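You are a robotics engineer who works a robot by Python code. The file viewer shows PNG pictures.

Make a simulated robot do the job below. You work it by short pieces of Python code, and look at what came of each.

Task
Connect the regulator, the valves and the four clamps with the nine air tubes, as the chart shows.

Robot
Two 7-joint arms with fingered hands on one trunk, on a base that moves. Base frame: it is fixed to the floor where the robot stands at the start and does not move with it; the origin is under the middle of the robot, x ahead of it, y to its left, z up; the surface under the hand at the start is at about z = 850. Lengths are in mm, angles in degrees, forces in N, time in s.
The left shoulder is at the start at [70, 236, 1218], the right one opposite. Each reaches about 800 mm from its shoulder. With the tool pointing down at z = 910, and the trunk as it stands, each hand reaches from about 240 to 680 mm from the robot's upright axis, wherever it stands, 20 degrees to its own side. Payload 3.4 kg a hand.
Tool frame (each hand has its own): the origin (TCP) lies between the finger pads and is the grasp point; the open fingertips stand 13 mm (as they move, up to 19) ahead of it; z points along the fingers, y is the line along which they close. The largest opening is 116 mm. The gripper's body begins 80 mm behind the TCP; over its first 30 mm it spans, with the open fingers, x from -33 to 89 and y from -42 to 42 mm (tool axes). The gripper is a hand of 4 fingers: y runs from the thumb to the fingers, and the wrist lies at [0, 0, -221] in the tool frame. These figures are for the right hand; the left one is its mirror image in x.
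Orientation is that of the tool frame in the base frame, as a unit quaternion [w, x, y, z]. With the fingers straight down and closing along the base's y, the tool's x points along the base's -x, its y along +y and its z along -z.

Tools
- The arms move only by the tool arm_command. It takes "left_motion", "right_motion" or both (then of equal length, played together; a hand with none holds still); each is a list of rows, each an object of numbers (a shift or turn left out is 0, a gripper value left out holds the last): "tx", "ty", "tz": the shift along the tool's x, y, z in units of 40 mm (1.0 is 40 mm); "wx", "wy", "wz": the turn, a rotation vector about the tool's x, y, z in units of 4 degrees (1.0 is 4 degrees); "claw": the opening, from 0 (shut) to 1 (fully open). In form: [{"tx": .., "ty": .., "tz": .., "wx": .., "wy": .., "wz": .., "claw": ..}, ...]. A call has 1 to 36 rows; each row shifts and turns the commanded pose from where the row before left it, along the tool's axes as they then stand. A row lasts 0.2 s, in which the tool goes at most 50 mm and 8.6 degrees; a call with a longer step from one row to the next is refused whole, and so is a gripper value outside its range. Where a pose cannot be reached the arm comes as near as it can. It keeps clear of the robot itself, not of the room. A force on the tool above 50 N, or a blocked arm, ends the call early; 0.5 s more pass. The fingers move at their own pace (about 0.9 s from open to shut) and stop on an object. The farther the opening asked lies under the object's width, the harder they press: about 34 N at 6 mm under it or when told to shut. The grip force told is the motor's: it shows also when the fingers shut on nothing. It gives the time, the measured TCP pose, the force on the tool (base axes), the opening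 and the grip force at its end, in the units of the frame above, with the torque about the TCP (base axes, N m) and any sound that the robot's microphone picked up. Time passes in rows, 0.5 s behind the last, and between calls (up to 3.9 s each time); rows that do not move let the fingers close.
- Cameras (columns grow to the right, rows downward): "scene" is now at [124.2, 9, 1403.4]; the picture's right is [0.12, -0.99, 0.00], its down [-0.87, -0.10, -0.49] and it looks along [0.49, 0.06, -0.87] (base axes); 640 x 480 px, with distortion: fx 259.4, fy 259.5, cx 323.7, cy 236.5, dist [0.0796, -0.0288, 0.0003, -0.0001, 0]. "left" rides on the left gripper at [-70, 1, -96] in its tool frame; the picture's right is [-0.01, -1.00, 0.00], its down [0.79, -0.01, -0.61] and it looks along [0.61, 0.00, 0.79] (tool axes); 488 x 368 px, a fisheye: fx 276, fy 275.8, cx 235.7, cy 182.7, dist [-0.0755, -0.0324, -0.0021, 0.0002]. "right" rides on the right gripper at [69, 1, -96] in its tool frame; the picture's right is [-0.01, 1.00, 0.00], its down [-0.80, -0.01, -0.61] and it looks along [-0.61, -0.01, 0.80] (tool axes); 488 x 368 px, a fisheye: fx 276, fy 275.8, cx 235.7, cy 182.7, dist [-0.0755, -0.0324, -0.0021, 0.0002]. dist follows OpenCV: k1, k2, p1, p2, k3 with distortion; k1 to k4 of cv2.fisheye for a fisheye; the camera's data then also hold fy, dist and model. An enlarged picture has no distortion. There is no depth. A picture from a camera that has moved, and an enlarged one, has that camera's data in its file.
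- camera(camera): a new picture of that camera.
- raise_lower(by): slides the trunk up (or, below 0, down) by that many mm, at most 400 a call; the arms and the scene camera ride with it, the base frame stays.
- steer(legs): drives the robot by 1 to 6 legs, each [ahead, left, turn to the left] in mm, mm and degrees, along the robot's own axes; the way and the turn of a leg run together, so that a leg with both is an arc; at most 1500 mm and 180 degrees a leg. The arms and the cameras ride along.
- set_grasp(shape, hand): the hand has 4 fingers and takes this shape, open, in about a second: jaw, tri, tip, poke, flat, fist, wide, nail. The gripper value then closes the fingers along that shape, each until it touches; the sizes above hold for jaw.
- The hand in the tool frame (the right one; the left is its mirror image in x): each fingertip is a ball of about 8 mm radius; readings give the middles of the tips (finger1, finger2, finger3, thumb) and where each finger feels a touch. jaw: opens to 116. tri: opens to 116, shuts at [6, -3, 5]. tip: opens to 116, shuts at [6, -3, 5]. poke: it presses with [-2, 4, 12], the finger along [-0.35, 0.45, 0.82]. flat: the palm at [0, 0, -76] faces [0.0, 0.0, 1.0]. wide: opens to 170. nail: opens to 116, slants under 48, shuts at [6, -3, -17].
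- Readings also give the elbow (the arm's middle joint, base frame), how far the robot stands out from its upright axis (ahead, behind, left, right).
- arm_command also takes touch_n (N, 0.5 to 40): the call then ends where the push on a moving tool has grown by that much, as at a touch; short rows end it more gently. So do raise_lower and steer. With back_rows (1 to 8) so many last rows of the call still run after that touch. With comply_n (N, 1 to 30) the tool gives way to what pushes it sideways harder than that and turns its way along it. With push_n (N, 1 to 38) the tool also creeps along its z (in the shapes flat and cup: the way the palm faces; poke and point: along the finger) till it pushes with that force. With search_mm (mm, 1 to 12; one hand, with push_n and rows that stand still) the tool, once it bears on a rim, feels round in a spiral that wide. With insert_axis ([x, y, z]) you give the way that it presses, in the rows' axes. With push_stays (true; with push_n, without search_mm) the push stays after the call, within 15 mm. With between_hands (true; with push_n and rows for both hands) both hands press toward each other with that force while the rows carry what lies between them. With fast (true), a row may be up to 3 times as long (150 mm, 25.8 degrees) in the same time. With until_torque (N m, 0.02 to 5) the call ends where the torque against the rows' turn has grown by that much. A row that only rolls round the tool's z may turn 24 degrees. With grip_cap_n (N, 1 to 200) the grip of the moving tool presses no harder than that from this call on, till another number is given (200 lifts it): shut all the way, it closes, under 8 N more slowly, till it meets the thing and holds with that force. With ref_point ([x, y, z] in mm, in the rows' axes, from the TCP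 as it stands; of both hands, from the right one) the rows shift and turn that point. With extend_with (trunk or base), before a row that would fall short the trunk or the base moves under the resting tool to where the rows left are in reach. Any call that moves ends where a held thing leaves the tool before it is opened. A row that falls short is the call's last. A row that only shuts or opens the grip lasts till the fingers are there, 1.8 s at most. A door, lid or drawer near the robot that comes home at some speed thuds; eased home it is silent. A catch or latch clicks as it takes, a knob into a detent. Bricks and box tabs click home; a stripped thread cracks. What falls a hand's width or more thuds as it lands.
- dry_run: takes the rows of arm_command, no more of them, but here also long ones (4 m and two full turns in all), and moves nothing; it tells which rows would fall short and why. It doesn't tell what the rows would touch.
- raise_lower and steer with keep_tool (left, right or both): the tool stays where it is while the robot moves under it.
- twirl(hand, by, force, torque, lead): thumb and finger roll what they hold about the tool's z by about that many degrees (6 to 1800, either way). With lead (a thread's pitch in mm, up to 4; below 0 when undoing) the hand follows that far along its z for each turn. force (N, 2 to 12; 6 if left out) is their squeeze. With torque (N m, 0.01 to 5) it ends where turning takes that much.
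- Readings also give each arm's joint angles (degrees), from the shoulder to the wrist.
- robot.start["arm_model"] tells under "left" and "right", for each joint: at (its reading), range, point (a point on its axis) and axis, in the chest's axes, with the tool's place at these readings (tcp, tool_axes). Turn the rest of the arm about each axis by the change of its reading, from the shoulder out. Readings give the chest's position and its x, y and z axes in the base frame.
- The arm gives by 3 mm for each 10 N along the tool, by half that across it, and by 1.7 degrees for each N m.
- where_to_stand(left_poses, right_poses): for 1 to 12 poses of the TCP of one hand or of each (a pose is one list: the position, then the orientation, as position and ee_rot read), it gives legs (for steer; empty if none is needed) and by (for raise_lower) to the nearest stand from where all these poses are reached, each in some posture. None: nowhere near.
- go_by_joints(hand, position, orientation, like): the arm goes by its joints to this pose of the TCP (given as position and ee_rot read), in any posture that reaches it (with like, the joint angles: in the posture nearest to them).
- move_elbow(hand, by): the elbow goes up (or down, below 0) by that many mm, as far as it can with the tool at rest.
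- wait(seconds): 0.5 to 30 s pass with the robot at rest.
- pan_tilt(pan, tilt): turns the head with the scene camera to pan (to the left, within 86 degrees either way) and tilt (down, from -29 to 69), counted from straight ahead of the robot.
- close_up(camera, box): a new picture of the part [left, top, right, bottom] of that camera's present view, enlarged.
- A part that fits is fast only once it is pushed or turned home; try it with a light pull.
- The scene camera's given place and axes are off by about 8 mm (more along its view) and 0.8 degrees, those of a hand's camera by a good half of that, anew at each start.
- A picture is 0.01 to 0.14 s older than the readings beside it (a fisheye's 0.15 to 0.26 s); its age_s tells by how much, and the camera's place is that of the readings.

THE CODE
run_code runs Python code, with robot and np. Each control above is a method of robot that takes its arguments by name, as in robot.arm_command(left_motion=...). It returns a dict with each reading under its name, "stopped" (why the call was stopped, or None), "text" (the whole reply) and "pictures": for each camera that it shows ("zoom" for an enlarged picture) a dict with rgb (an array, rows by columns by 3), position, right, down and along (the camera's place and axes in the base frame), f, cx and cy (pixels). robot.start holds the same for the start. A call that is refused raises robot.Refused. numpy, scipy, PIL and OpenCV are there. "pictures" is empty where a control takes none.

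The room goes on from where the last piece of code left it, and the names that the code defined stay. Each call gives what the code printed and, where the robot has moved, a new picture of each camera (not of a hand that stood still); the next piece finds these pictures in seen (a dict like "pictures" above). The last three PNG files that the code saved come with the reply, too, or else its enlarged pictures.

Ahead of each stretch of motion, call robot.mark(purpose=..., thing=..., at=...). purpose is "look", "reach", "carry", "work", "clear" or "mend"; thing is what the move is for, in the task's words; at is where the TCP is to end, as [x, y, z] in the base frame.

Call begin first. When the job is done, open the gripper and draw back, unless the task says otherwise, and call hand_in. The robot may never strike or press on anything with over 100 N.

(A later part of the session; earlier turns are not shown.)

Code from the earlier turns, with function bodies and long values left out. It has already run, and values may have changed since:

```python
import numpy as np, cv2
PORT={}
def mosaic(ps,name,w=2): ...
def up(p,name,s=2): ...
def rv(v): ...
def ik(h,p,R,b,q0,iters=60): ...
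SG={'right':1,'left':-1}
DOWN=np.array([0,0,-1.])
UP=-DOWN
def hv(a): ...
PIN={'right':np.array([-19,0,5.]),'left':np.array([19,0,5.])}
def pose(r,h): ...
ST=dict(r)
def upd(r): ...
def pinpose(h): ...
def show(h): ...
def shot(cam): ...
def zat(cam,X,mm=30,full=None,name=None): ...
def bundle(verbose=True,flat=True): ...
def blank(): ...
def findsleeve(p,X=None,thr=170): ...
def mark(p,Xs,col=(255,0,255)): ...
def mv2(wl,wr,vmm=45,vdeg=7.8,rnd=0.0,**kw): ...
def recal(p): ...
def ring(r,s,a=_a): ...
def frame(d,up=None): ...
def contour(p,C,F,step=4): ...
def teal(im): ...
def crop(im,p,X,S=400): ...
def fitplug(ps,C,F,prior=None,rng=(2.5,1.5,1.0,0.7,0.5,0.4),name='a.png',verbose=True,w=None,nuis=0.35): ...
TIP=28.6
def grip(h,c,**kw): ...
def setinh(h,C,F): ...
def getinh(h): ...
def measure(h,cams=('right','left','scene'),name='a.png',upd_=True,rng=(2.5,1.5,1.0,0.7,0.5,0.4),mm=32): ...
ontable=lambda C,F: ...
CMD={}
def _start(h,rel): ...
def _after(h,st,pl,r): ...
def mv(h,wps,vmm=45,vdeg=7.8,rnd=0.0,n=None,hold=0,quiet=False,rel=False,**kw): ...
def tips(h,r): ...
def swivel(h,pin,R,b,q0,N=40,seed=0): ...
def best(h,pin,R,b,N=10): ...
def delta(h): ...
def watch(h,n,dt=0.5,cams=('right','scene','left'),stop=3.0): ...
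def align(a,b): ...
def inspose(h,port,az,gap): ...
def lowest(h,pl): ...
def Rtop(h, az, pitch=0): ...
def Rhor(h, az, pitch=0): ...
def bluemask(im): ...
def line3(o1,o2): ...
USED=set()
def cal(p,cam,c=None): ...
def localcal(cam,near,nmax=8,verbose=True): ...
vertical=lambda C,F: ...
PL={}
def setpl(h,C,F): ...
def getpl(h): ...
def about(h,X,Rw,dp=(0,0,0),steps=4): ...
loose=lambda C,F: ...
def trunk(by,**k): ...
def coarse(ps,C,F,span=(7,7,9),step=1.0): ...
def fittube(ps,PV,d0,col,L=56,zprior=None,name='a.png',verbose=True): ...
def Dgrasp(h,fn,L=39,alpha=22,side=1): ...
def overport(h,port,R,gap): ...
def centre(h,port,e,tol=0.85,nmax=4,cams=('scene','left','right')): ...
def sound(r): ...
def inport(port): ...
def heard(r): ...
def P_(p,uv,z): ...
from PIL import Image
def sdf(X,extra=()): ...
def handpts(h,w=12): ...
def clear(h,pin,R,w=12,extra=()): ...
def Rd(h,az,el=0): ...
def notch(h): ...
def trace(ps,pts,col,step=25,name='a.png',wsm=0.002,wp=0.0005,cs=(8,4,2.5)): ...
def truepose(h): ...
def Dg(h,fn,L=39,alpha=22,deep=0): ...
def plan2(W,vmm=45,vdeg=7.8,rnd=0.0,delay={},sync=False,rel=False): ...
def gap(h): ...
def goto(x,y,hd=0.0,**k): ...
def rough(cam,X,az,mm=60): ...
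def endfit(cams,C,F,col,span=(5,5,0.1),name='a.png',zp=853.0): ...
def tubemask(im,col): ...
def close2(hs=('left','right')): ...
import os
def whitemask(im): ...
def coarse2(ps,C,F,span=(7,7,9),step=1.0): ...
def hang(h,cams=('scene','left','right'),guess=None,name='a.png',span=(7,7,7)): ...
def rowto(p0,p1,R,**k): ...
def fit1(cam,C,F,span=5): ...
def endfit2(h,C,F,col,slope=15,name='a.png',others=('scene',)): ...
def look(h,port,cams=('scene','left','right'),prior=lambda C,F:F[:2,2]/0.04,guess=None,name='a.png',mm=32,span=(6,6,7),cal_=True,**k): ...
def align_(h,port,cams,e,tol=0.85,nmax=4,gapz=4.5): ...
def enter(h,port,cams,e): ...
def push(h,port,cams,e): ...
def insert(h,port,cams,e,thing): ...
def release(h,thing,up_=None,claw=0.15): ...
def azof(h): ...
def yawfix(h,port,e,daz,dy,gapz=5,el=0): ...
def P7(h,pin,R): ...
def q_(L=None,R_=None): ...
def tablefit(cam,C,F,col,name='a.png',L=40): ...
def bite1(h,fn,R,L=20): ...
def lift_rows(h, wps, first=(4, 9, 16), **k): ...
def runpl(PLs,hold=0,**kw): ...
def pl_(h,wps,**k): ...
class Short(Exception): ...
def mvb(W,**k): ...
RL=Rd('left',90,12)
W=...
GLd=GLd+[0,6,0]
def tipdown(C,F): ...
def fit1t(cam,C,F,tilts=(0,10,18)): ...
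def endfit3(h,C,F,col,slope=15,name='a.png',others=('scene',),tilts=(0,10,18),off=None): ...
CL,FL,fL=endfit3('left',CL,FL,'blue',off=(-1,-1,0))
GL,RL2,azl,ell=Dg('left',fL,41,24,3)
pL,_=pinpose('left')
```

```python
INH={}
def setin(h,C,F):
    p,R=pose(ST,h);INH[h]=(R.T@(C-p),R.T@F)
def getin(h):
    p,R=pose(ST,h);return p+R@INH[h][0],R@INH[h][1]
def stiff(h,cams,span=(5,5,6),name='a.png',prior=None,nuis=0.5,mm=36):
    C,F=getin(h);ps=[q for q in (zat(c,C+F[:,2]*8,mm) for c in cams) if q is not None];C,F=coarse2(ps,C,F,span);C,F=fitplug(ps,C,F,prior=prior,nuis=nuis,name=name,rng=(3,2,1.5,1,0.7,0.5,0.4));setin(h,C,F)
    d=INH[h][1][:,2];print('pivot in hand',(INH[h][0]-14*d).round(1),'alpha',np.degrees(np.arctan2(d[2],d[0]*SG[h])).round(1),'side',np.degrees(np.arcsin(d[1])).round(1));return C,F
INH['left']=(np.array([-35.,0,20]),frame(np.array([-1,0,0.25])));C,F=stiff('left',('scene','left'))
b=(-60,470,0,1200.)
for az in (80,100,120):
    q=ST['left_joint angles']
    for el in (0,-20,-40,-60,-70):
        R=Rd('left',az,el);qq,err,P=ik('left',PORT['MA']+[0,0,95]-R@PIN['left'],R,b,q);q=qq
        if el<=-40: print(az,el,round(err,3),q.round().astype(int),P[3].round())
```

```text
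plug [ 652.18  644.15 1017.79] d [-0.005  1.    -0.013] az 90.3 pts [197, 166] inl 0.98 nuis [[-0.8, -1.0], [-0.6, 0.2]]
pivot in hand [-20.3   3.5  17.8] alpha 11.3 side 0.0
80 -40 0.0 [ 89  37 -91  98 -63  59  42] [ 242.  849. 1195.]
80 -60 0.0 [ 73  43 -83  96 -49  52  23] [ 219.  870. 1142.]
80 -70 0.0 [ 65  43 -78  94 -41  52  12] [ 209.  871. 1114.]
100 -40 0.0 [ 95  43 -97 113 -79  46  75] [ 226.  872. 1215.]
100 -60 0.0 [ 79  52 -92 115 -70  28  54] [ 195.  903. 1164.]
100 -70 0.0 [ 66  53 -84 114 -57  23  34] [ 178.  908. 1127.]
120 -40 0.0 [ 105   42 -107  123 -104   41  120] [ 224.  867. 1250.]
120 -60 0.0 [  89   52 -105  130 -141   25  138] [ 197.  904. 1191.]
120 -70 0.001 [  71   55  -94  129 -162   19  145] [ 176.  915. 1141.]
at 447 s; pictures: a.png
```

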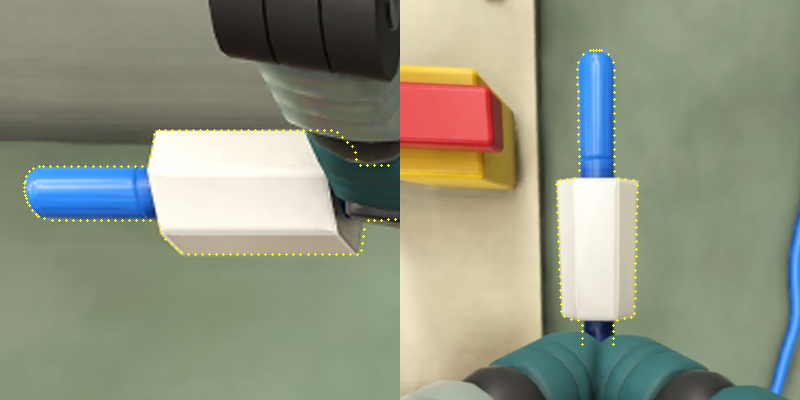

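```python
def over2(h,port,R,gapz):
    C,F=INH[h];tip=C+F[:,2]*TIP;return PORT[port]+[0,0,gapz]-R@tip+R@PIN[h]
RL=Rd('left',103,-66);print(clear('left',PORT['MA']+[0,0,68],RL,0,extra=('MA',)))
r=mvb({'left':[(np.array([600,520,1090.]),Rd('left',95,-8)),(np.array([535,450,1110.]),Rd('left',100,-35))],'right':[(np.array([540,250,1105.]),Rd('right',215,8)),(np.array([440,225,1100.]),Rd('right',160,3))]},rnd=0.6,sync=True)
r=goto(-60,470)
GL=over2('left','MA',RL,22)
r=mvb({'left':[(GL+[0,0,25],RL),(GL,RL)],'right':[(np.array([285,240,1060.]),Rd('right',118))]},rnd=0.4,sync=True,hold=3)
up(zat('scene',PORT['MA']+[0,-40,110],190),'b.png',1)
for c in ('scene','left','right'): localcal(c,PORT['MA'],5)
C,F=stiff('left',('scene','left','right'),span=(8,8,8),nuis=0.2);print(C+F[:,2]*TIP-PORT['MA'],F[:,2].round(2))
```

```text
(np.float64(19.219780484745066), np.float64(77.79397521232374))
left pinch [ 534.9  450.1 1110.4] z [ 0.099 -0.561 -0.822] F [-0.4, 0.9, -0.9] w 0.0 gf 12.1 q [105.9, 43.4, -92.1, 108.7, -67.1, 61.0, 73.7] elbow [354.4, 857.6, 1261.8]
  err [-0.2  0.1  0.5] gap 17.4
right pinch [ 439.4  228.3 1099.7] z [-0.049  0.011 -0.999] F [0.7, -0.3, 0.0] w 0.0 gf 12.0 q [130.7, 64.9, -106.7, 126.6, 118.2, -97.3, -8.7] elbow [259.2, -18.1, 1285.7]
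  err [-0.6  3.4 -0.4] gap 18.0
base (-60.6, 472.2, -0.0, 1199.5) gaps 17.4 18.0 None
left pinch [ 401.2  425.2 1031.6] z [ 0.206 -0.889 -0.409] F [-0.1, 0.5, 0.1] w 0.0 gf 11.9 q [76.9, 50.7, -92.0, 115.4, -71.6, 19.9, 55.8] elbow [200.4, 902.8, 1156.4]
  err [ 2.1  1.  -0.8] gap 16.8
right pinch [ 284.7  239.8 1058.7] z [ 0.001 -0.005 -1.   ] F [0.4, -0.9, -0.2] w 0.0 gf 11.7 q [130.6, 65.8, -112.9, 133.8, 111.3, -90.0, 36.6] elbow [120.4, -4.6, 1280.3]
  err [-0.3 -0.2 -1.4] gap 18.0
scene ['MA', '3B', '2B', '1B', '3A'] [ 0.  -0.2  0.   0.5 -0.1  0.2] rms 0.1
left ['NB'] [-0.1  0.7  0.4 -1.9 -0.6  0.3] rms 0.2
right ['MA', 'NB'] [ 0.5  0.4 -0.3 -1.3  2.5  0.7] rms 0.2
plug [395.79 436.94 977.44] d [-0.146  0.216 -0.965] az 123.9 pts [97, 130, 57] inl 0.9 nuis [[0.1, 0.1], [0.2, 0.1], [-0.0, -0.1]]
pivot in hand [-21.8   1.2  17.2] alpha 10.0 side 5.1
[-5.02834867e-04  2.79022499e+00  2.05551161e+01] [-0.15  0.22 -0.97]
at 460 s; pictures: scene, right, left, b.png, a.png
```

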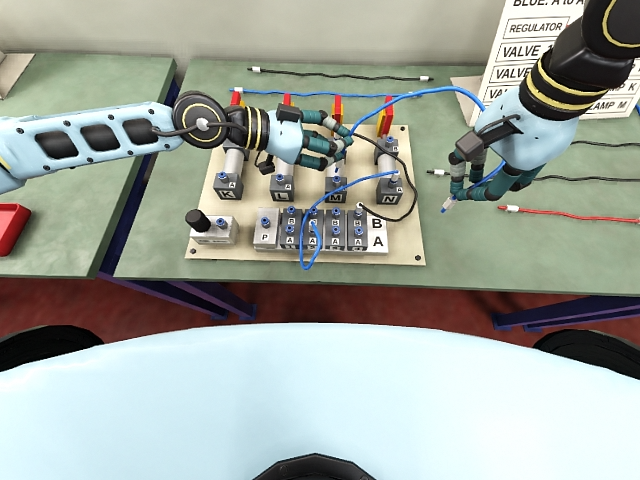

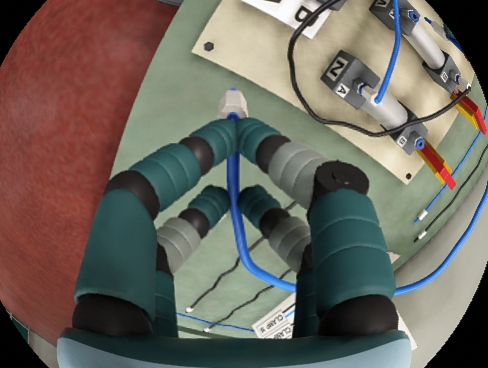

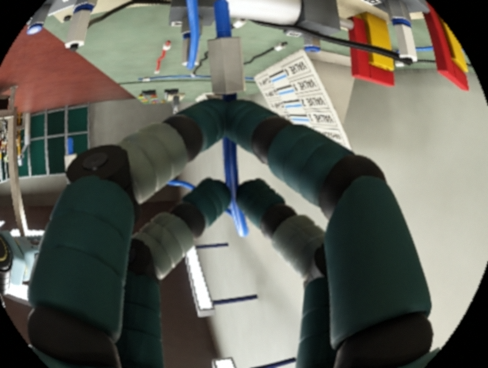

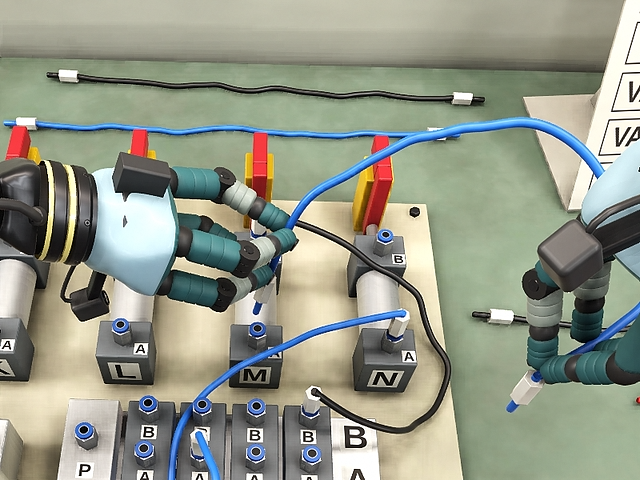

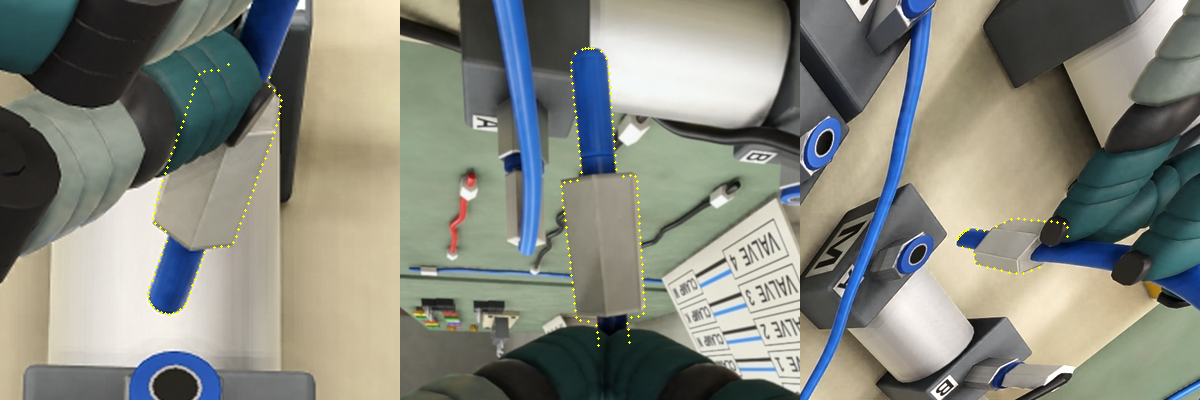

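```python
def slook(h,port,cams=('scene','left','right'),span=(4,4,4),name='a.png',prior=None):
    for c in cams: localcal(c,PORT[port],5,False)
    C,F=stiff(h,cams,span=span,nuis=0.2,name=name,prior=prior);d=F[:,2];e=C+d*TIP-PORT[port]
    ax=C+d*((PORT[port][2]-C[2])/d[2])-PORT[port]
    print('tip-port',e.round(2),'dir',d.round(3),'tilt',np.degrees(np.arccos(-d[2])).round(1),'axis at mouth',ax[:2].round(2));return C,F,e
def tipmove(h,port,C,F,Rn,gapz,**k):
    # hand to orientation Rn, with the plug's tip (as just measured) gapz over the mouth
    p,R=pose(ST,h);tip=R.T@(C+F[:,2]*TIP-p);tcp=PORT[port]+[0,0,gapz]-Rn@tip
    return mvb({h:[(tcp+Rn@PIN[h],Rn)]},rel=True,hold=2,**k)
p0,R0=pose(ST,'left');want=DOWN*np.cos(np.radians(8))+hv(103)*np.sin(np.radians(8))
ax=np.cross(F[:,2],want);Rn=rv(ax/np.linalg.norm(ax)*np.arcsin(np.linalg.norm(ax)))@R0
print(clear('left',PORT['MA']+[0,0,69],Rn,0,extra=('MA',)))
robot.mark(purpose='work',thing='blue air tube plug into clamp M port A',at=(p0-[0,0,38]).tolist())
tipmove('left','MA',C,F,Rn,4,vmm=20)
C,F,e=slook('left','MA')
```

```text
(np.float64(4.989881756862726), np.float64(64.73227664501894))
left pinch [ 391.2  429.1 1016.4] z [ 0.235 -0.923 -0.306] F [-0.5, -0.3, -0.5] w 0.0 gf 11.9 q [63.7, 52.5, -85.0, 116.2, -66.1, 15.2, 36.9] elbow [183.0, 903.9, 1118.1]
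  err [-0.4 -0.3 -0.4] gap 16.8
plug [390.83 434.78 961.54] d [-0.048  0.134 -0.99 ] az 109.6 pts [57, 140, 48] inl 0.86 nuis [[-0.1, -0.1], [-0.1, -0.1], [0.0, 0.1]]
pivot in hand [-21.1   2.4  18.1] alpha 9.7 side 5.8
tip-port [-2.16 -1.73  3.95] dir [-0.048  0.134 -0.99 ] tilt 8.2 axis at mouth [-2.35 -1.2 ]
at 463 s; pictures: scene, left, a.png
```

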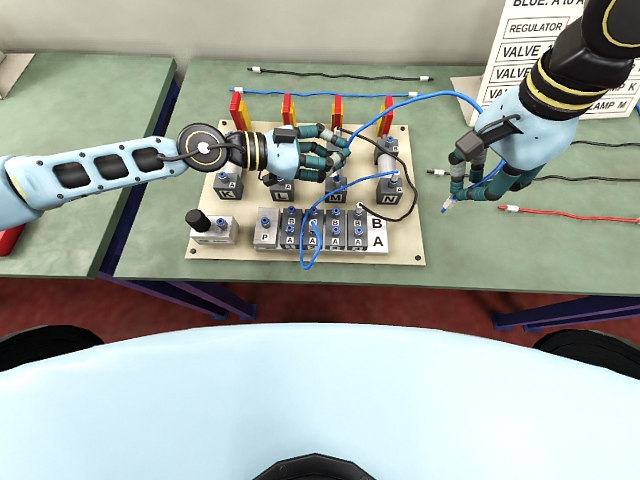

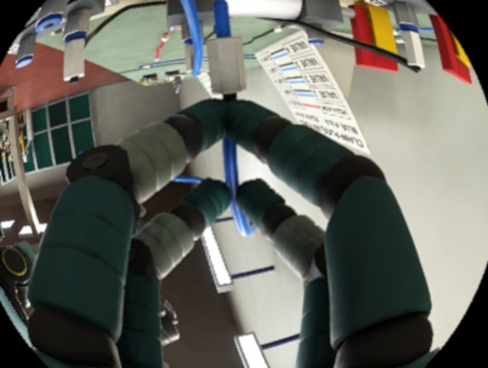

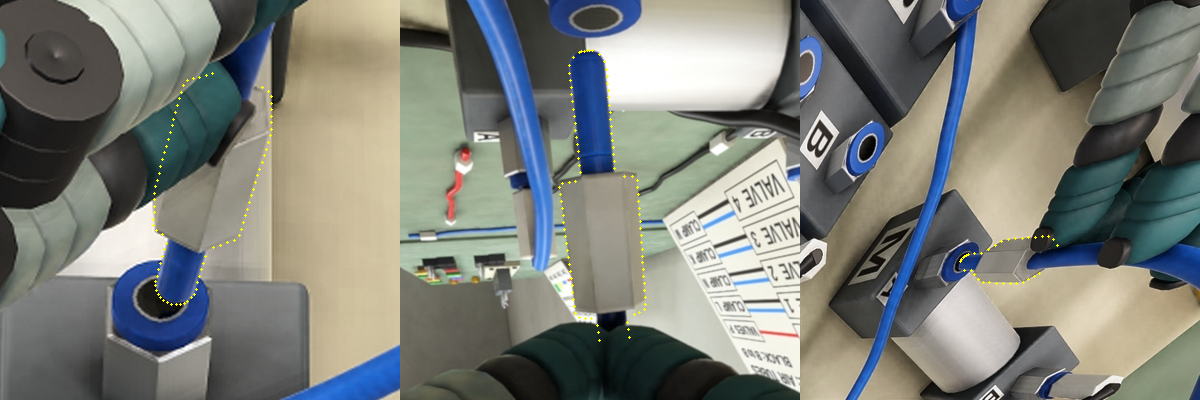

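```python
def slook(h,port,cams=('scene','left','right'),span=(4,4,4),name='a.png'):
    for c in cams: localcal(c,PORT[port],5,False)
    C,F=getin(h);ps={c:zat(c,C+F[:,2]*8,36) for c in cams};ps={c:q for c,q in ps.items() if q is not None};C,F=coarse2(list(ps.values()),C,F,span)
    C,F=fitplug(list(ps.values()),C,F,prior=None,nuis=1.0,name=None if 0 else 't.png',rng=(3,2,1.5,1,0.7,0.5),verbose=False);d0=F[:,2].copy()
    oth=[q for c,q in ps.items() if c!=h]
    if len(oth)>=2: C,F=fitplug(oth,C,F,prior=lambda C,F:(F[:,2]-d0)/0.004,nuis=0.1,name='t.png',rng=(1.5,1,0.7,0.5,0.4),verbose=False)
    else: C,F=fitplug(list(ps.values()),C,F,prior=lambda C,F:(F[:,2]-d0)/0.01,nuis=0.15,name='t.png',rng=(1.5,1,0.7,0.5,0.4),verbose=False)
    os.remove('t.png');setin(h,C,F);ims=[]
    for q in ps.values():
        im=mark(q,[PORT[port]],(255,0,255))
        for u in contour(q,C,F,6)[:,3:5]: cv2.circle(im,(int(round(u[0])),int(round(u[1]))),1,(255,255,0),-1)
        ims.append(crop(im,q,C+F[:,2]*12))
    mosaic(ims,name,len(ims))
    d=F[:,2];e=C+d*TIP-PORT[port];ax=C+d*((PORT[port][2]-C[2])/d[2])-PORT[port];di=INH[h][1][:,2]
    print('tip-port',e.round(2),'dir',d.round(3),'tilt',np.degrees(np.arccos(-d[2])).round(1),'axis at mouth',ax[:2].round(2),'| pivot in hand',(INH[h][0]-14*di).round(1),'alpha',np.degrees(np.arctan2(di[2],di[0]*SG[h])).round(1));return C,F,e
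C,F,e=slook('left','MA',name='b.png')
p,R=pinpose('left');mvb({'left':[(p-[e[0]*.9,e[1]*.9,0.5],R)]},rel=True,hold=2)
C,F,e=slook('left','MA')
```

```text
tip-port [-1.75 -1.93  3.55] dir [-0.044  0.117 -0.992] tilt 7.2 axis at mouth [-1.91 -1.51] | pivot in hand [-21.5   2.   17.7] alpha 10.7
left pinch [ 391.9  430.9 1016.8] z [ 0.235 -0.923 -0.306] F [0.7, -0.2, 0.0] w 0.0 gf 12.0 q [63.0, 52.7, -84.3, 115.9, -65.4, 15.8, 35.9] elbow [180.4, 908.4, 1114.3]
  err [-0.9  0.1  0.9] gap 16.8
tip-port [ 0.07 -0.15  3.27] dir [-0.041  0.109 -0.993] tilt 6.7 axis at mouth [-0.07  0.21] | pivot in hand [-22.2   1.   17.9] alpha 11.2
at 473 s; pictures: scene, b.png, a.png
```

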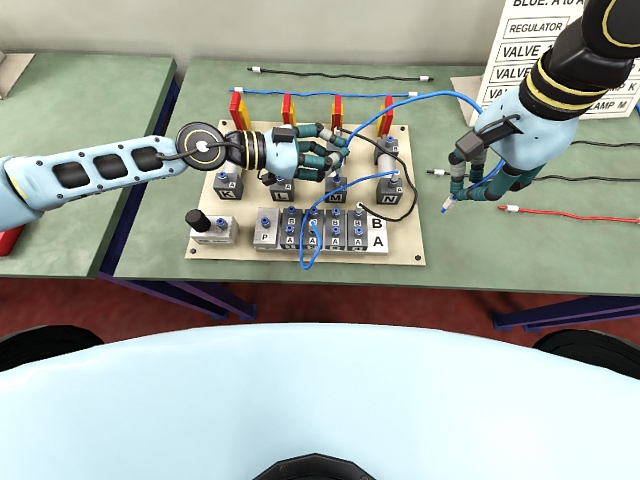

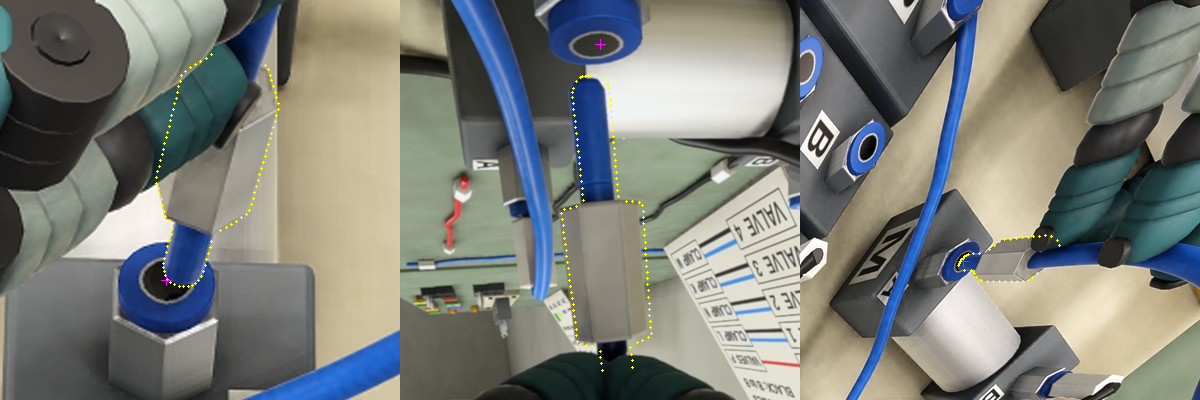

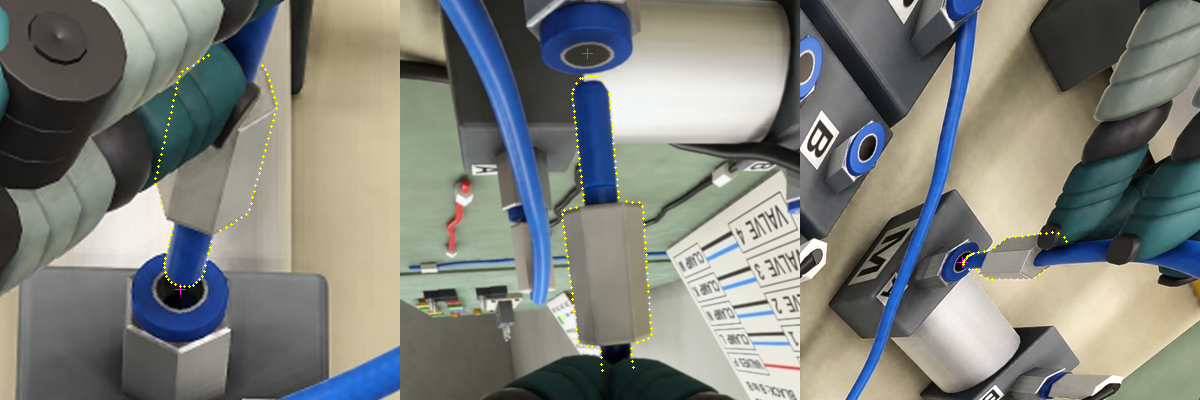

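```python
r=trunk(-8.5,touch_n=4);print(r['left_ft_force'])
C,F,e=slook('left','MA',name='b.png')
if e[2]<-2.5:
    p,R=pinpose('left');Lp=85+e[2];sh=F[:,2]*Lp*[1,1,0]
    r=mvb({'left':[(p+sh+[0,0,-1.0],R)]},rel=True,vmm=5,hold=2);print(r['left_ft_force'])
    INH['left']=(INH['left'][0],INH['left'][1]);setin('left',PORT['MA']+[0,0,TIP+e[2]-1],frame(DOWN,F[:,0]))
    C,F,e=slook('left','MA')
```

```text
[0.4, 0.0, 1.1]
left no collars
tip-port [ 0.44 -0.16 -3.11] dir [-0.052  0.108 -0.993] tilt 6.9 axis at mouth [ 0.6  -0.49] | pivot in hand [-20.1   1.3  16. ] alpha 11.1
left pinch [ 389.5  438.3 1007.7] z [ 0.235 -0.924 -0.302] F [-1.2, -0.2, 1.2] w 0.0 gf 12.3 q [61.6, 54.3, -83.0, 116.8, -63.6, 16.4, 33.5] elbow [173.5, 911.9, 1108.9]
  err [ 0.3 -0.5  0.9] gap 16.8
[-1.2, -0.2, 1.2]
tip-port [ 0.05 -0.07 -4.83] dir [ 0.027 -0.07  -0.997] tilt 4.3 axis at mouth [-0.08  0.26] | pivot in hand [-21.3   1.4  17. ] alpha 21.9
at 484 s; pictures: scene, right, left, b.png, a.png
```

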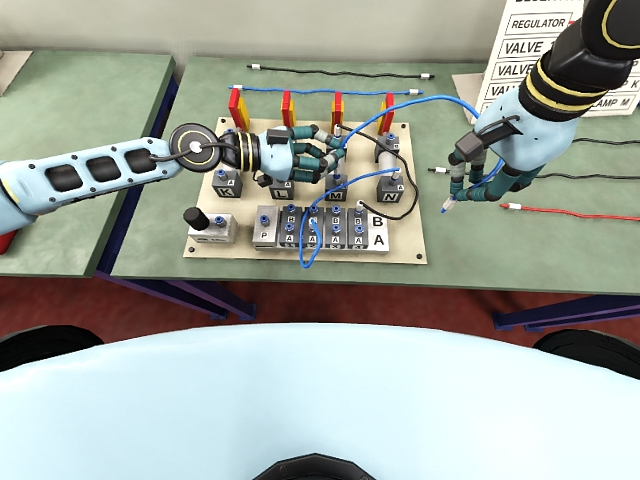

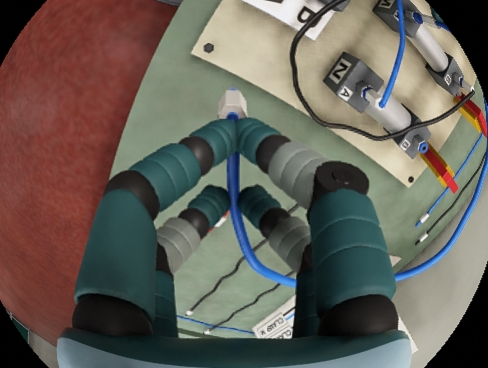

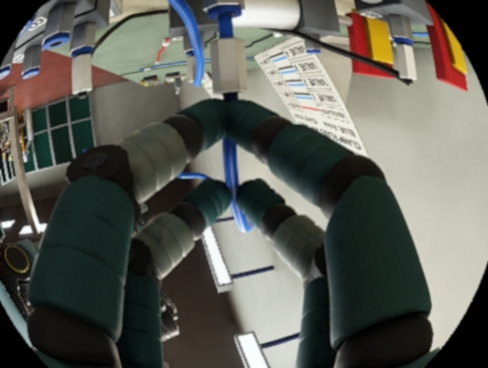

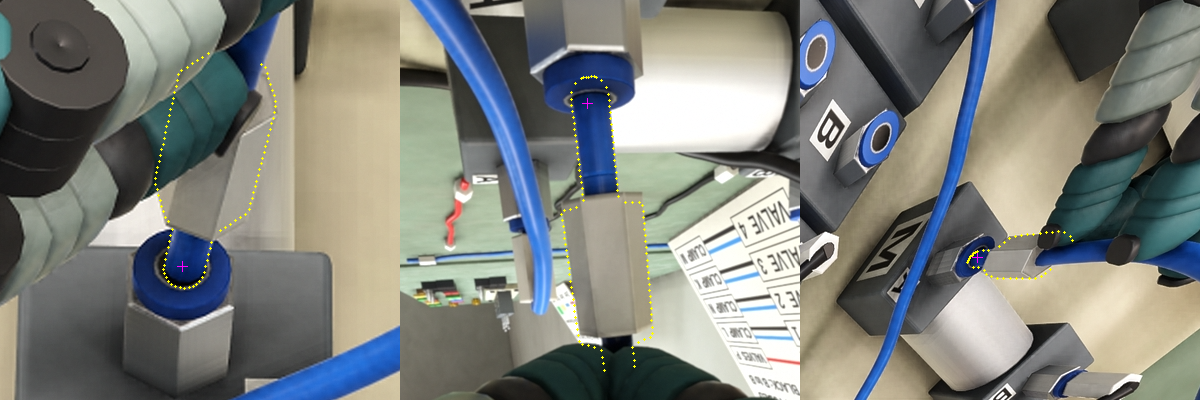

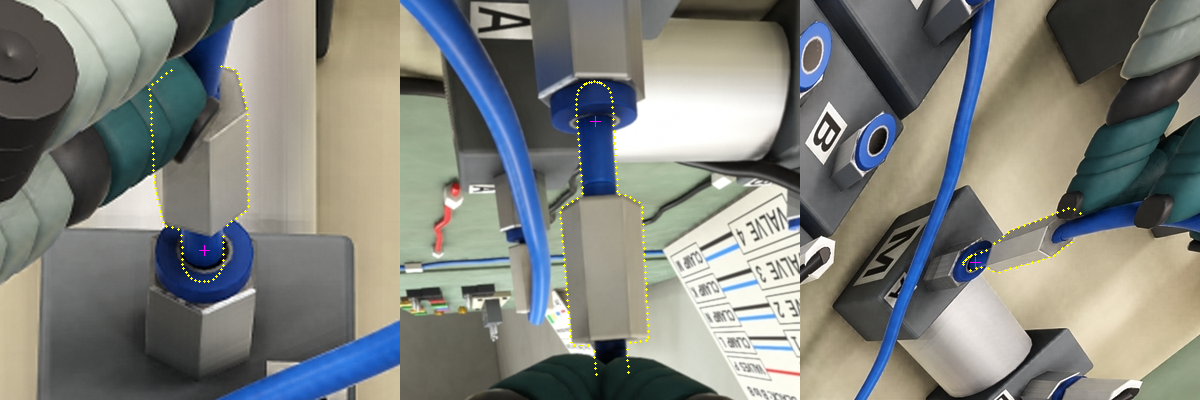

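```python
p,R=pinpose('left');sh=F[:,2]*34*[1,1,0]
r=mvb({'left':[(p+sh+[0,0,-2.5],R)]},rel=True,vmm=5,hold=1,grip_cap_n=22);print(r['left_ft_force'])
setin('left',PORT['MA']+[0,0,TIP+e[2]-2],frame(DOWN,F[:,0]));C,F,e=slook('left','MA',name='b.png')
r=upd(robot.raise_lower(by=-float(16+e[2]+4),touch_n=20));print(r.get('heard'),r['left_ft_force'],r['left_fingertips'],gap('left'))
for hh in CMD: CMD[hh]=pose(ST,hh)
setin('left',PORT['MA']+[0,0,TIP-14],frame(DOWN,F[:,0]));C,F,e=slook('left','MA',span=(2,2,5))
```

```text
left pinch [ 388.8  436.8 1005.8] z [ 0.237 -0.923 -0.303] F [-0.4, -0.2, 4.1] w 0.0 gf 22.0 q [61.7, 53.9, -83.3, 116.6, -63.9, 16.1, 33.7] elbow [176.0, 911.3, 1107.1]
  err [-1.6  0.9  0.6] gap 15.2
[-0.4, -0.2, 4.1]
tip-port [ 0.04 -0.24 -7.17] dir [ 0.023 -0.032 -0.999] tilt 2.3 axis at mouth [-0.13 -0.01] | pivot in hand [-21.5   0.7  17.6] alpha 19.8
snap [-0.7, -0.3, 7.3] [[-19.2, 6.4, 6.7], [19.0, 6.8, 6.2], [18.4, -8.4, 6.1], [-18.2, -3.2, 5.0]] 15.2
left no collars
tip-port [  0.16  -0.26 -15.93] dir [-0.004 -0.024 -1.   ] tilt 1.4 axis at mouth [0.23 0.12] | pivot in hand [-19.2  -0.2  15.5] alpha 18.9
at 493 s; pictures: scene, right, left, b.png, a.png
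```

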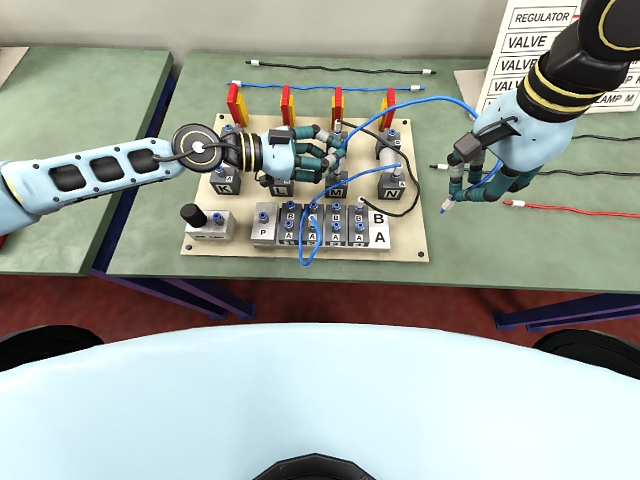

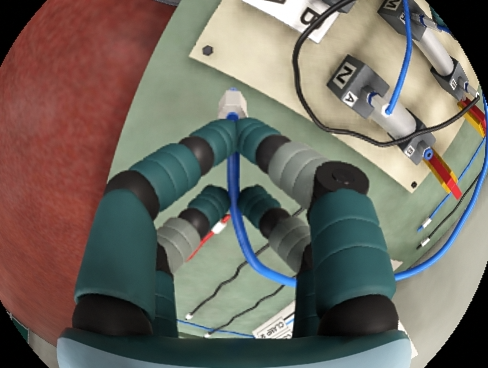

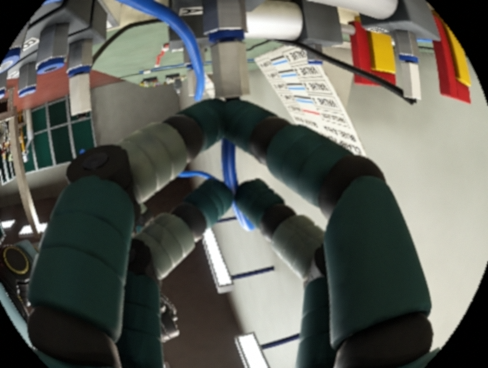

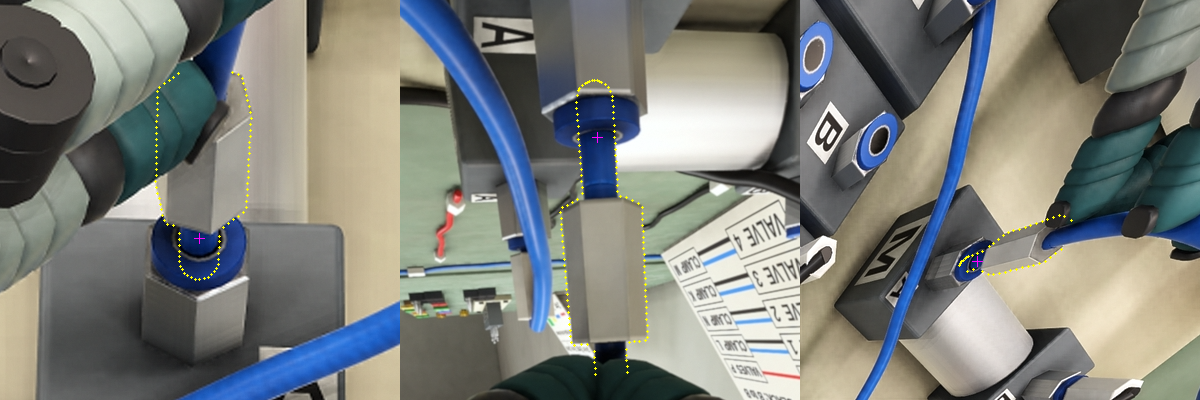

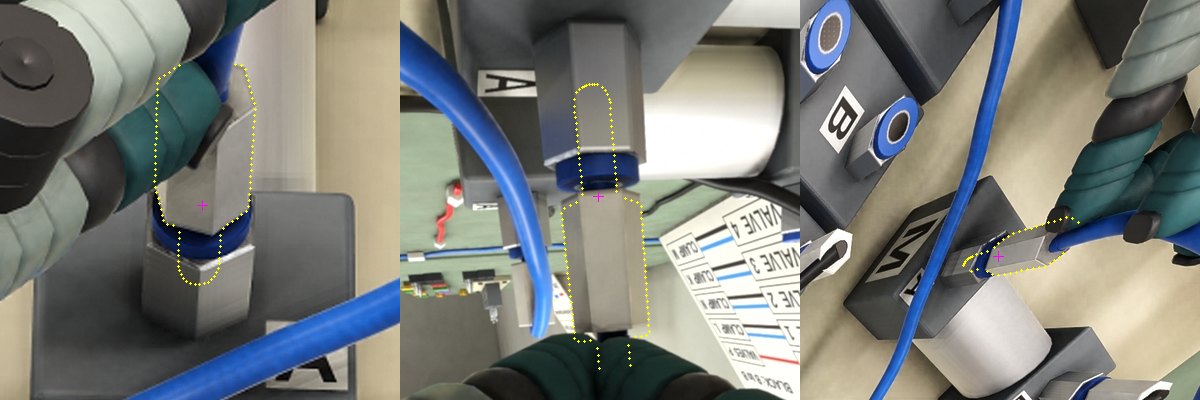

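```python
USED.add('MA');pL,RL=pinpose('left');RLo=Rd('left',85,-50);GLo=np.array([385,500,1060.])
robot.mark(purpose='clear',thing='blue air tube at clamp M port A',at=(GLo-RLo@PIN['left']).tolist())
upd(robot.arm_command(left_motion=[{'claw':0.15}],grip_cap_n=12))
PL['right']=(np.array([21.,0,16]),frame(DOWN));C,F=hang('right',cams=('scene','right'),span=(4,4,5),name='b.png')
RR=Rd('right',112,-10);GR=overport('right','4A',RR,11);print(clear('right',GR-[0,0,33],RR,0,extra=('4A',)))
robot.mark(purpose='carry',thing='blue air tube plug to valve 4 port A',at=(GR-RR@PIN['right']).tolist())
r=mvb({'left':[(pL-RL[:,2]*28+[0,0,8],RL),(GLo,RLo)],'right':[(GR+[0,-8,25],RR),(GR,RR)]},vmm=30,rnd=0.4,sync=True,hold=3)
C,F,e=look('right','4A')
def offs(h,C): p0,R0=pose(ST,h);return (p0+R0@notch(h)-C)[:2]
print('notch - axis',offs('right',C).round(1))
```

```text
plug [ 265.54  277.11 1016.54] d [ 0.01  -0.008 -1.   ] az -37.7 pts [132, 60] inl 0.98 nuis [[0.1, -0.3], [-0.3, -0.2]]
pivot in hand [22.2 -0.9 15.7]
(np.float64(13.955118638848708), np.float64(90.5539373285336))
left pinch [ 383.9  500.6 1058.4] z [-0.068 -0.76  -0.647] F [0.4, -0.3, -0.3] w 17.6 gf 0.1 q [82.1, 53.8, -77.9, 107.3, -56.9, 60.9, 40.1] elbow [195.1, 911.2, 1159.8]
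  err [-1.1  0.7 -1.5] gap 33.2
right pinch [289.  361.5 994.1] z [ 0.063 -0.156 -0.986] F [0.3, -0.7, 0.1] w 0.0 gf 12.2 q [123.2, 28.9, -111.4, 126.0, 107.8, -79.6, 66.9] elbow [226.1, 123.9, 1307.3]
  err [ 0.6 -0.6  0.5] gap 18.6
plug [273.84 397.78 967.25] d [ 0.002  0.004 -1.   ] az 67.5 pts [86, 148, 75] inl 0.92 nuis [[0.0, 0.0], [-0.0, 0.0], [0.1, -0.0]]
tip-port [ 1.08 -0.42 12.28] pivot in hand [21.8 -0.5 15.1] notch [18.5  0.7  7. ]
notch - axis [ 1.8 -1.4]
at 498 s; pictures: scene, right, left, b.png, a.png
```

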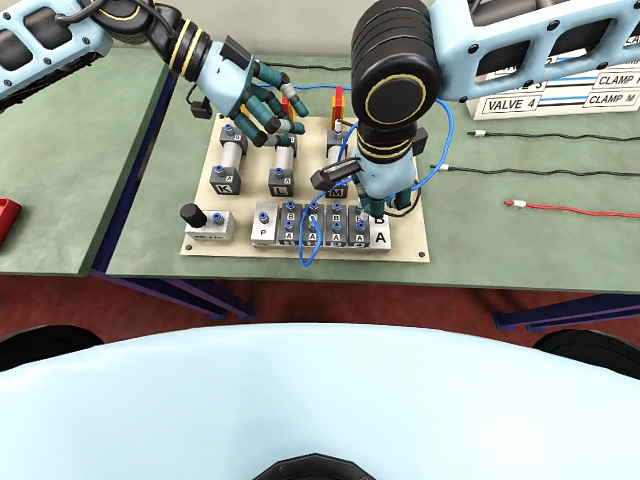

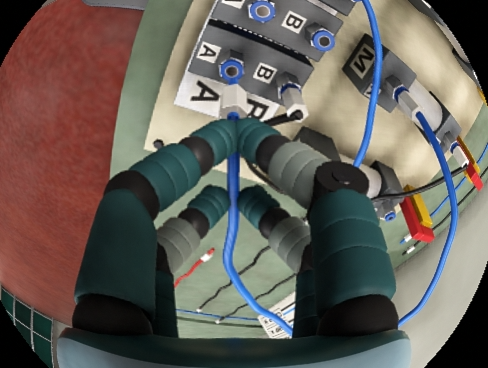

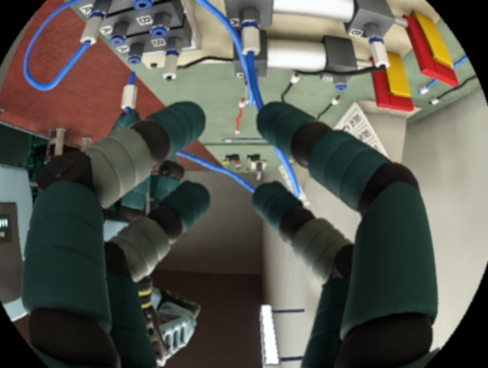

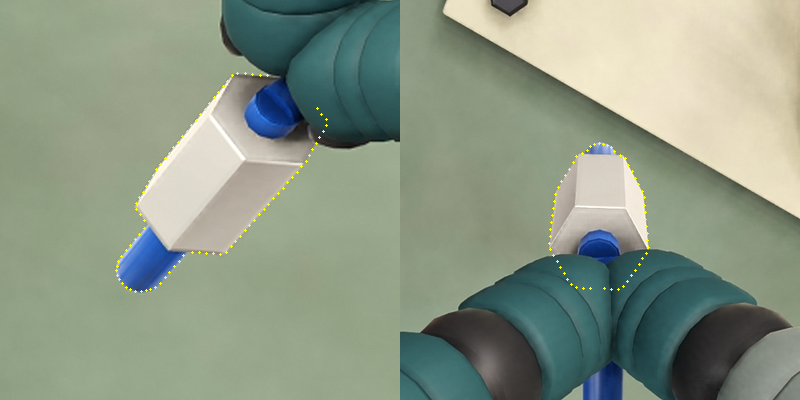

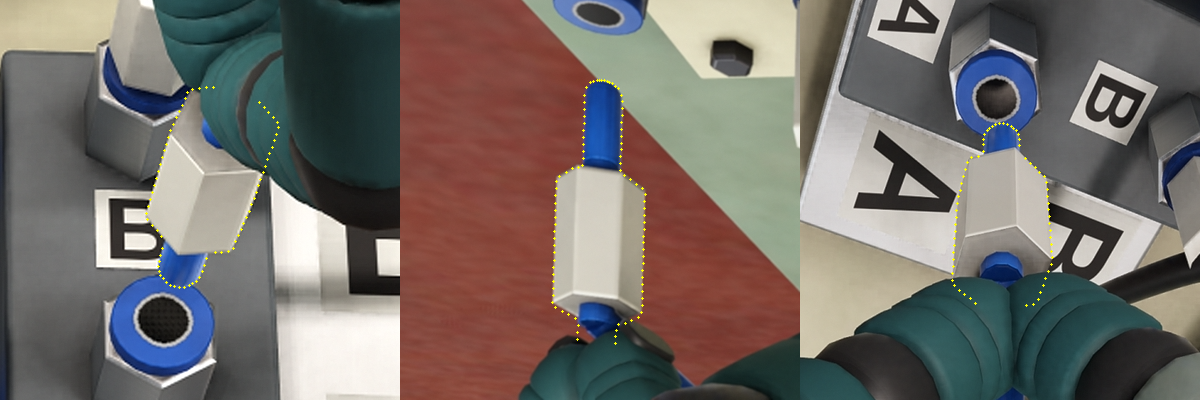

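```python
e=insert('right','4A',('scene','left','right'),e,'blue air tube plug into valve 4 port A');os.remove('a.png');os.remove('b.png');print(USED)
```

```text
plug [273.08 397.62 958.53] d [ 0.005 -0.004 -1.   ] az -35.1 pts [85, 142, 71] inl 0.93 nuis [[-0.0, 0.1], [0.0, 0.1], [0.1, -0.0]]
tip-port [ 0.42 -0.8   3.56] pivot in hand [21.1  0.2 16. ] notch [18.5  0.7  7. ]
plug [273.14 397.29 959.04] d [-0.005  0.008 -1.   ] az 120.1 pts [86, 144, 74] inl 0.93 nuis [[0.2, -0.1], [-0.0, 0.0], [0.0, -0.3]]
tip-port [ 0.19 -0.79  4.07] pivot in hand [21.8 -1.9 16.2] notch [18.5  0.7  7. ]
plug [273.21 398.15 951.  ] d [-0.011  0.004 -1.   ] az 161.6 pts [80, 130, 75] inl 0.92 nuis [[-0.1, -0.0], [-0.0, -0.0], [-0.0, 0.0]]
tip-port [ 0.08 -0.06 -3.97] pivot in hand [22.3  0.5 14. ] notch [18.5  0.7  7. ]
tilt 0.7 F [0.6, 0.1, 2.3]
pushed 20.0 heard snap [0.0, -0.5, 14.2] [[19.2, 6.1, 7.5], [-17.8, 8.8, 8.2], [-19.0, -9.7, 6.8], [17.8, -4.7, 6.5]]
plug [272.5  398.47 938.75] d [ 0.018 -0.007 -1.   ] az -22.7 pts [64, 87, 60] inl 0.96 nuis [[0.0, -0.0], [-0.0, -0.0], [0.0, -0.0]]
tip-port [  0.2   -0.05 -16.21] pivot in hand [21.1 -1.1 11.4] notch [18.5  0.7  7. ]
{'MA', '4B', '2A', '4A', 'NA', 'MB'}
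at 503 s; pictures: scene, right, left, c.png
```

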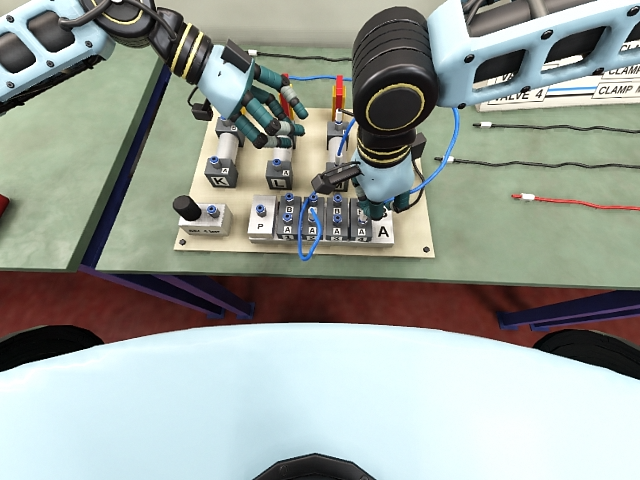

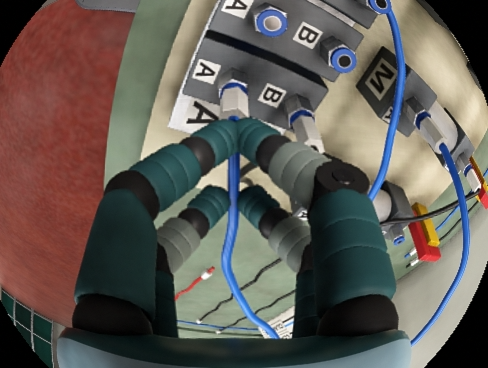

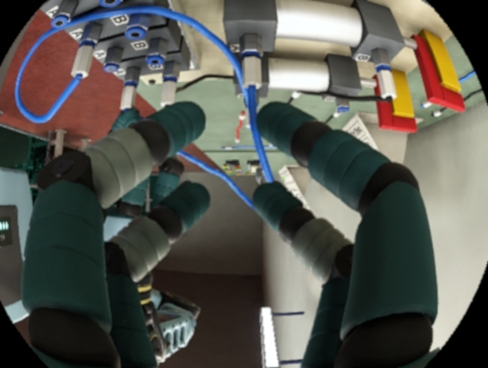

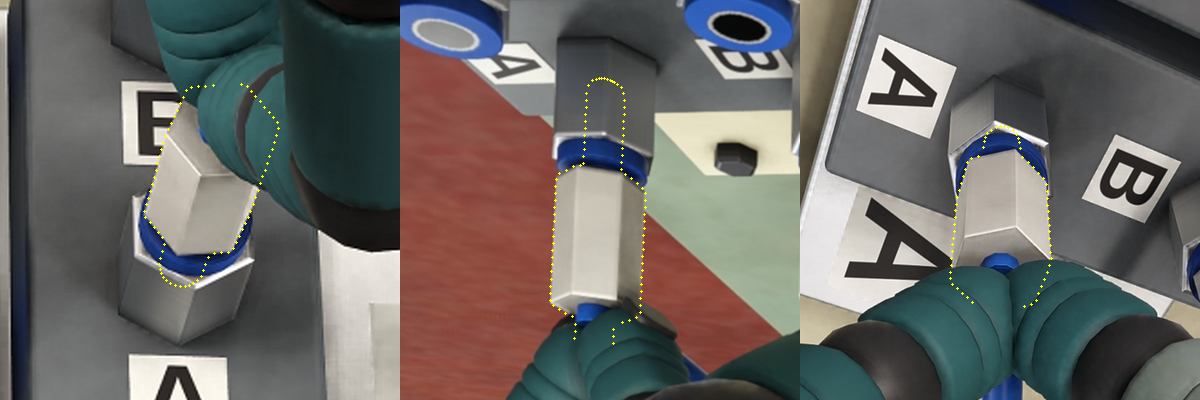

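```python
import inspect,time
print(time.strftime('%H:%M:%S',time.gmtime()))
names='ray,onz,proj,tri,zat,shot,localcal,mosaic,mark,up,upd,pose,pinpose,base,show,gap,grip,trunk,goto,mv,mvb,_mvb,pl_,lift_rows,runpl,test,ik,Rd,hv,rv,azof,clear,trace,rough,tablefit,endfit2,endfit3,Dg,bite1,close2,hang,overport,look,offs,yawfix,insert,release,setin,getin,stiff,over2,slook,tipmove,notch'.split(',')
ok=0
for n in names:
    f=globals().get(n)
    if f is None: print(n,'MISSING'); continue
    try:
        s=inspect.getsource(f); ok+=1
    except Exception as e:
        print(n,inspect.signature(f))
print(ok)
show()
```

```text
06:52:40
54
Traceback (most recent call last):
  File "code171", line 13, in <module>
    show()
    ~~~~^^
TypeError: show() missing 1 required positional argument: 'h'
at 503 s; pictures: none, as the robot has not moved
```

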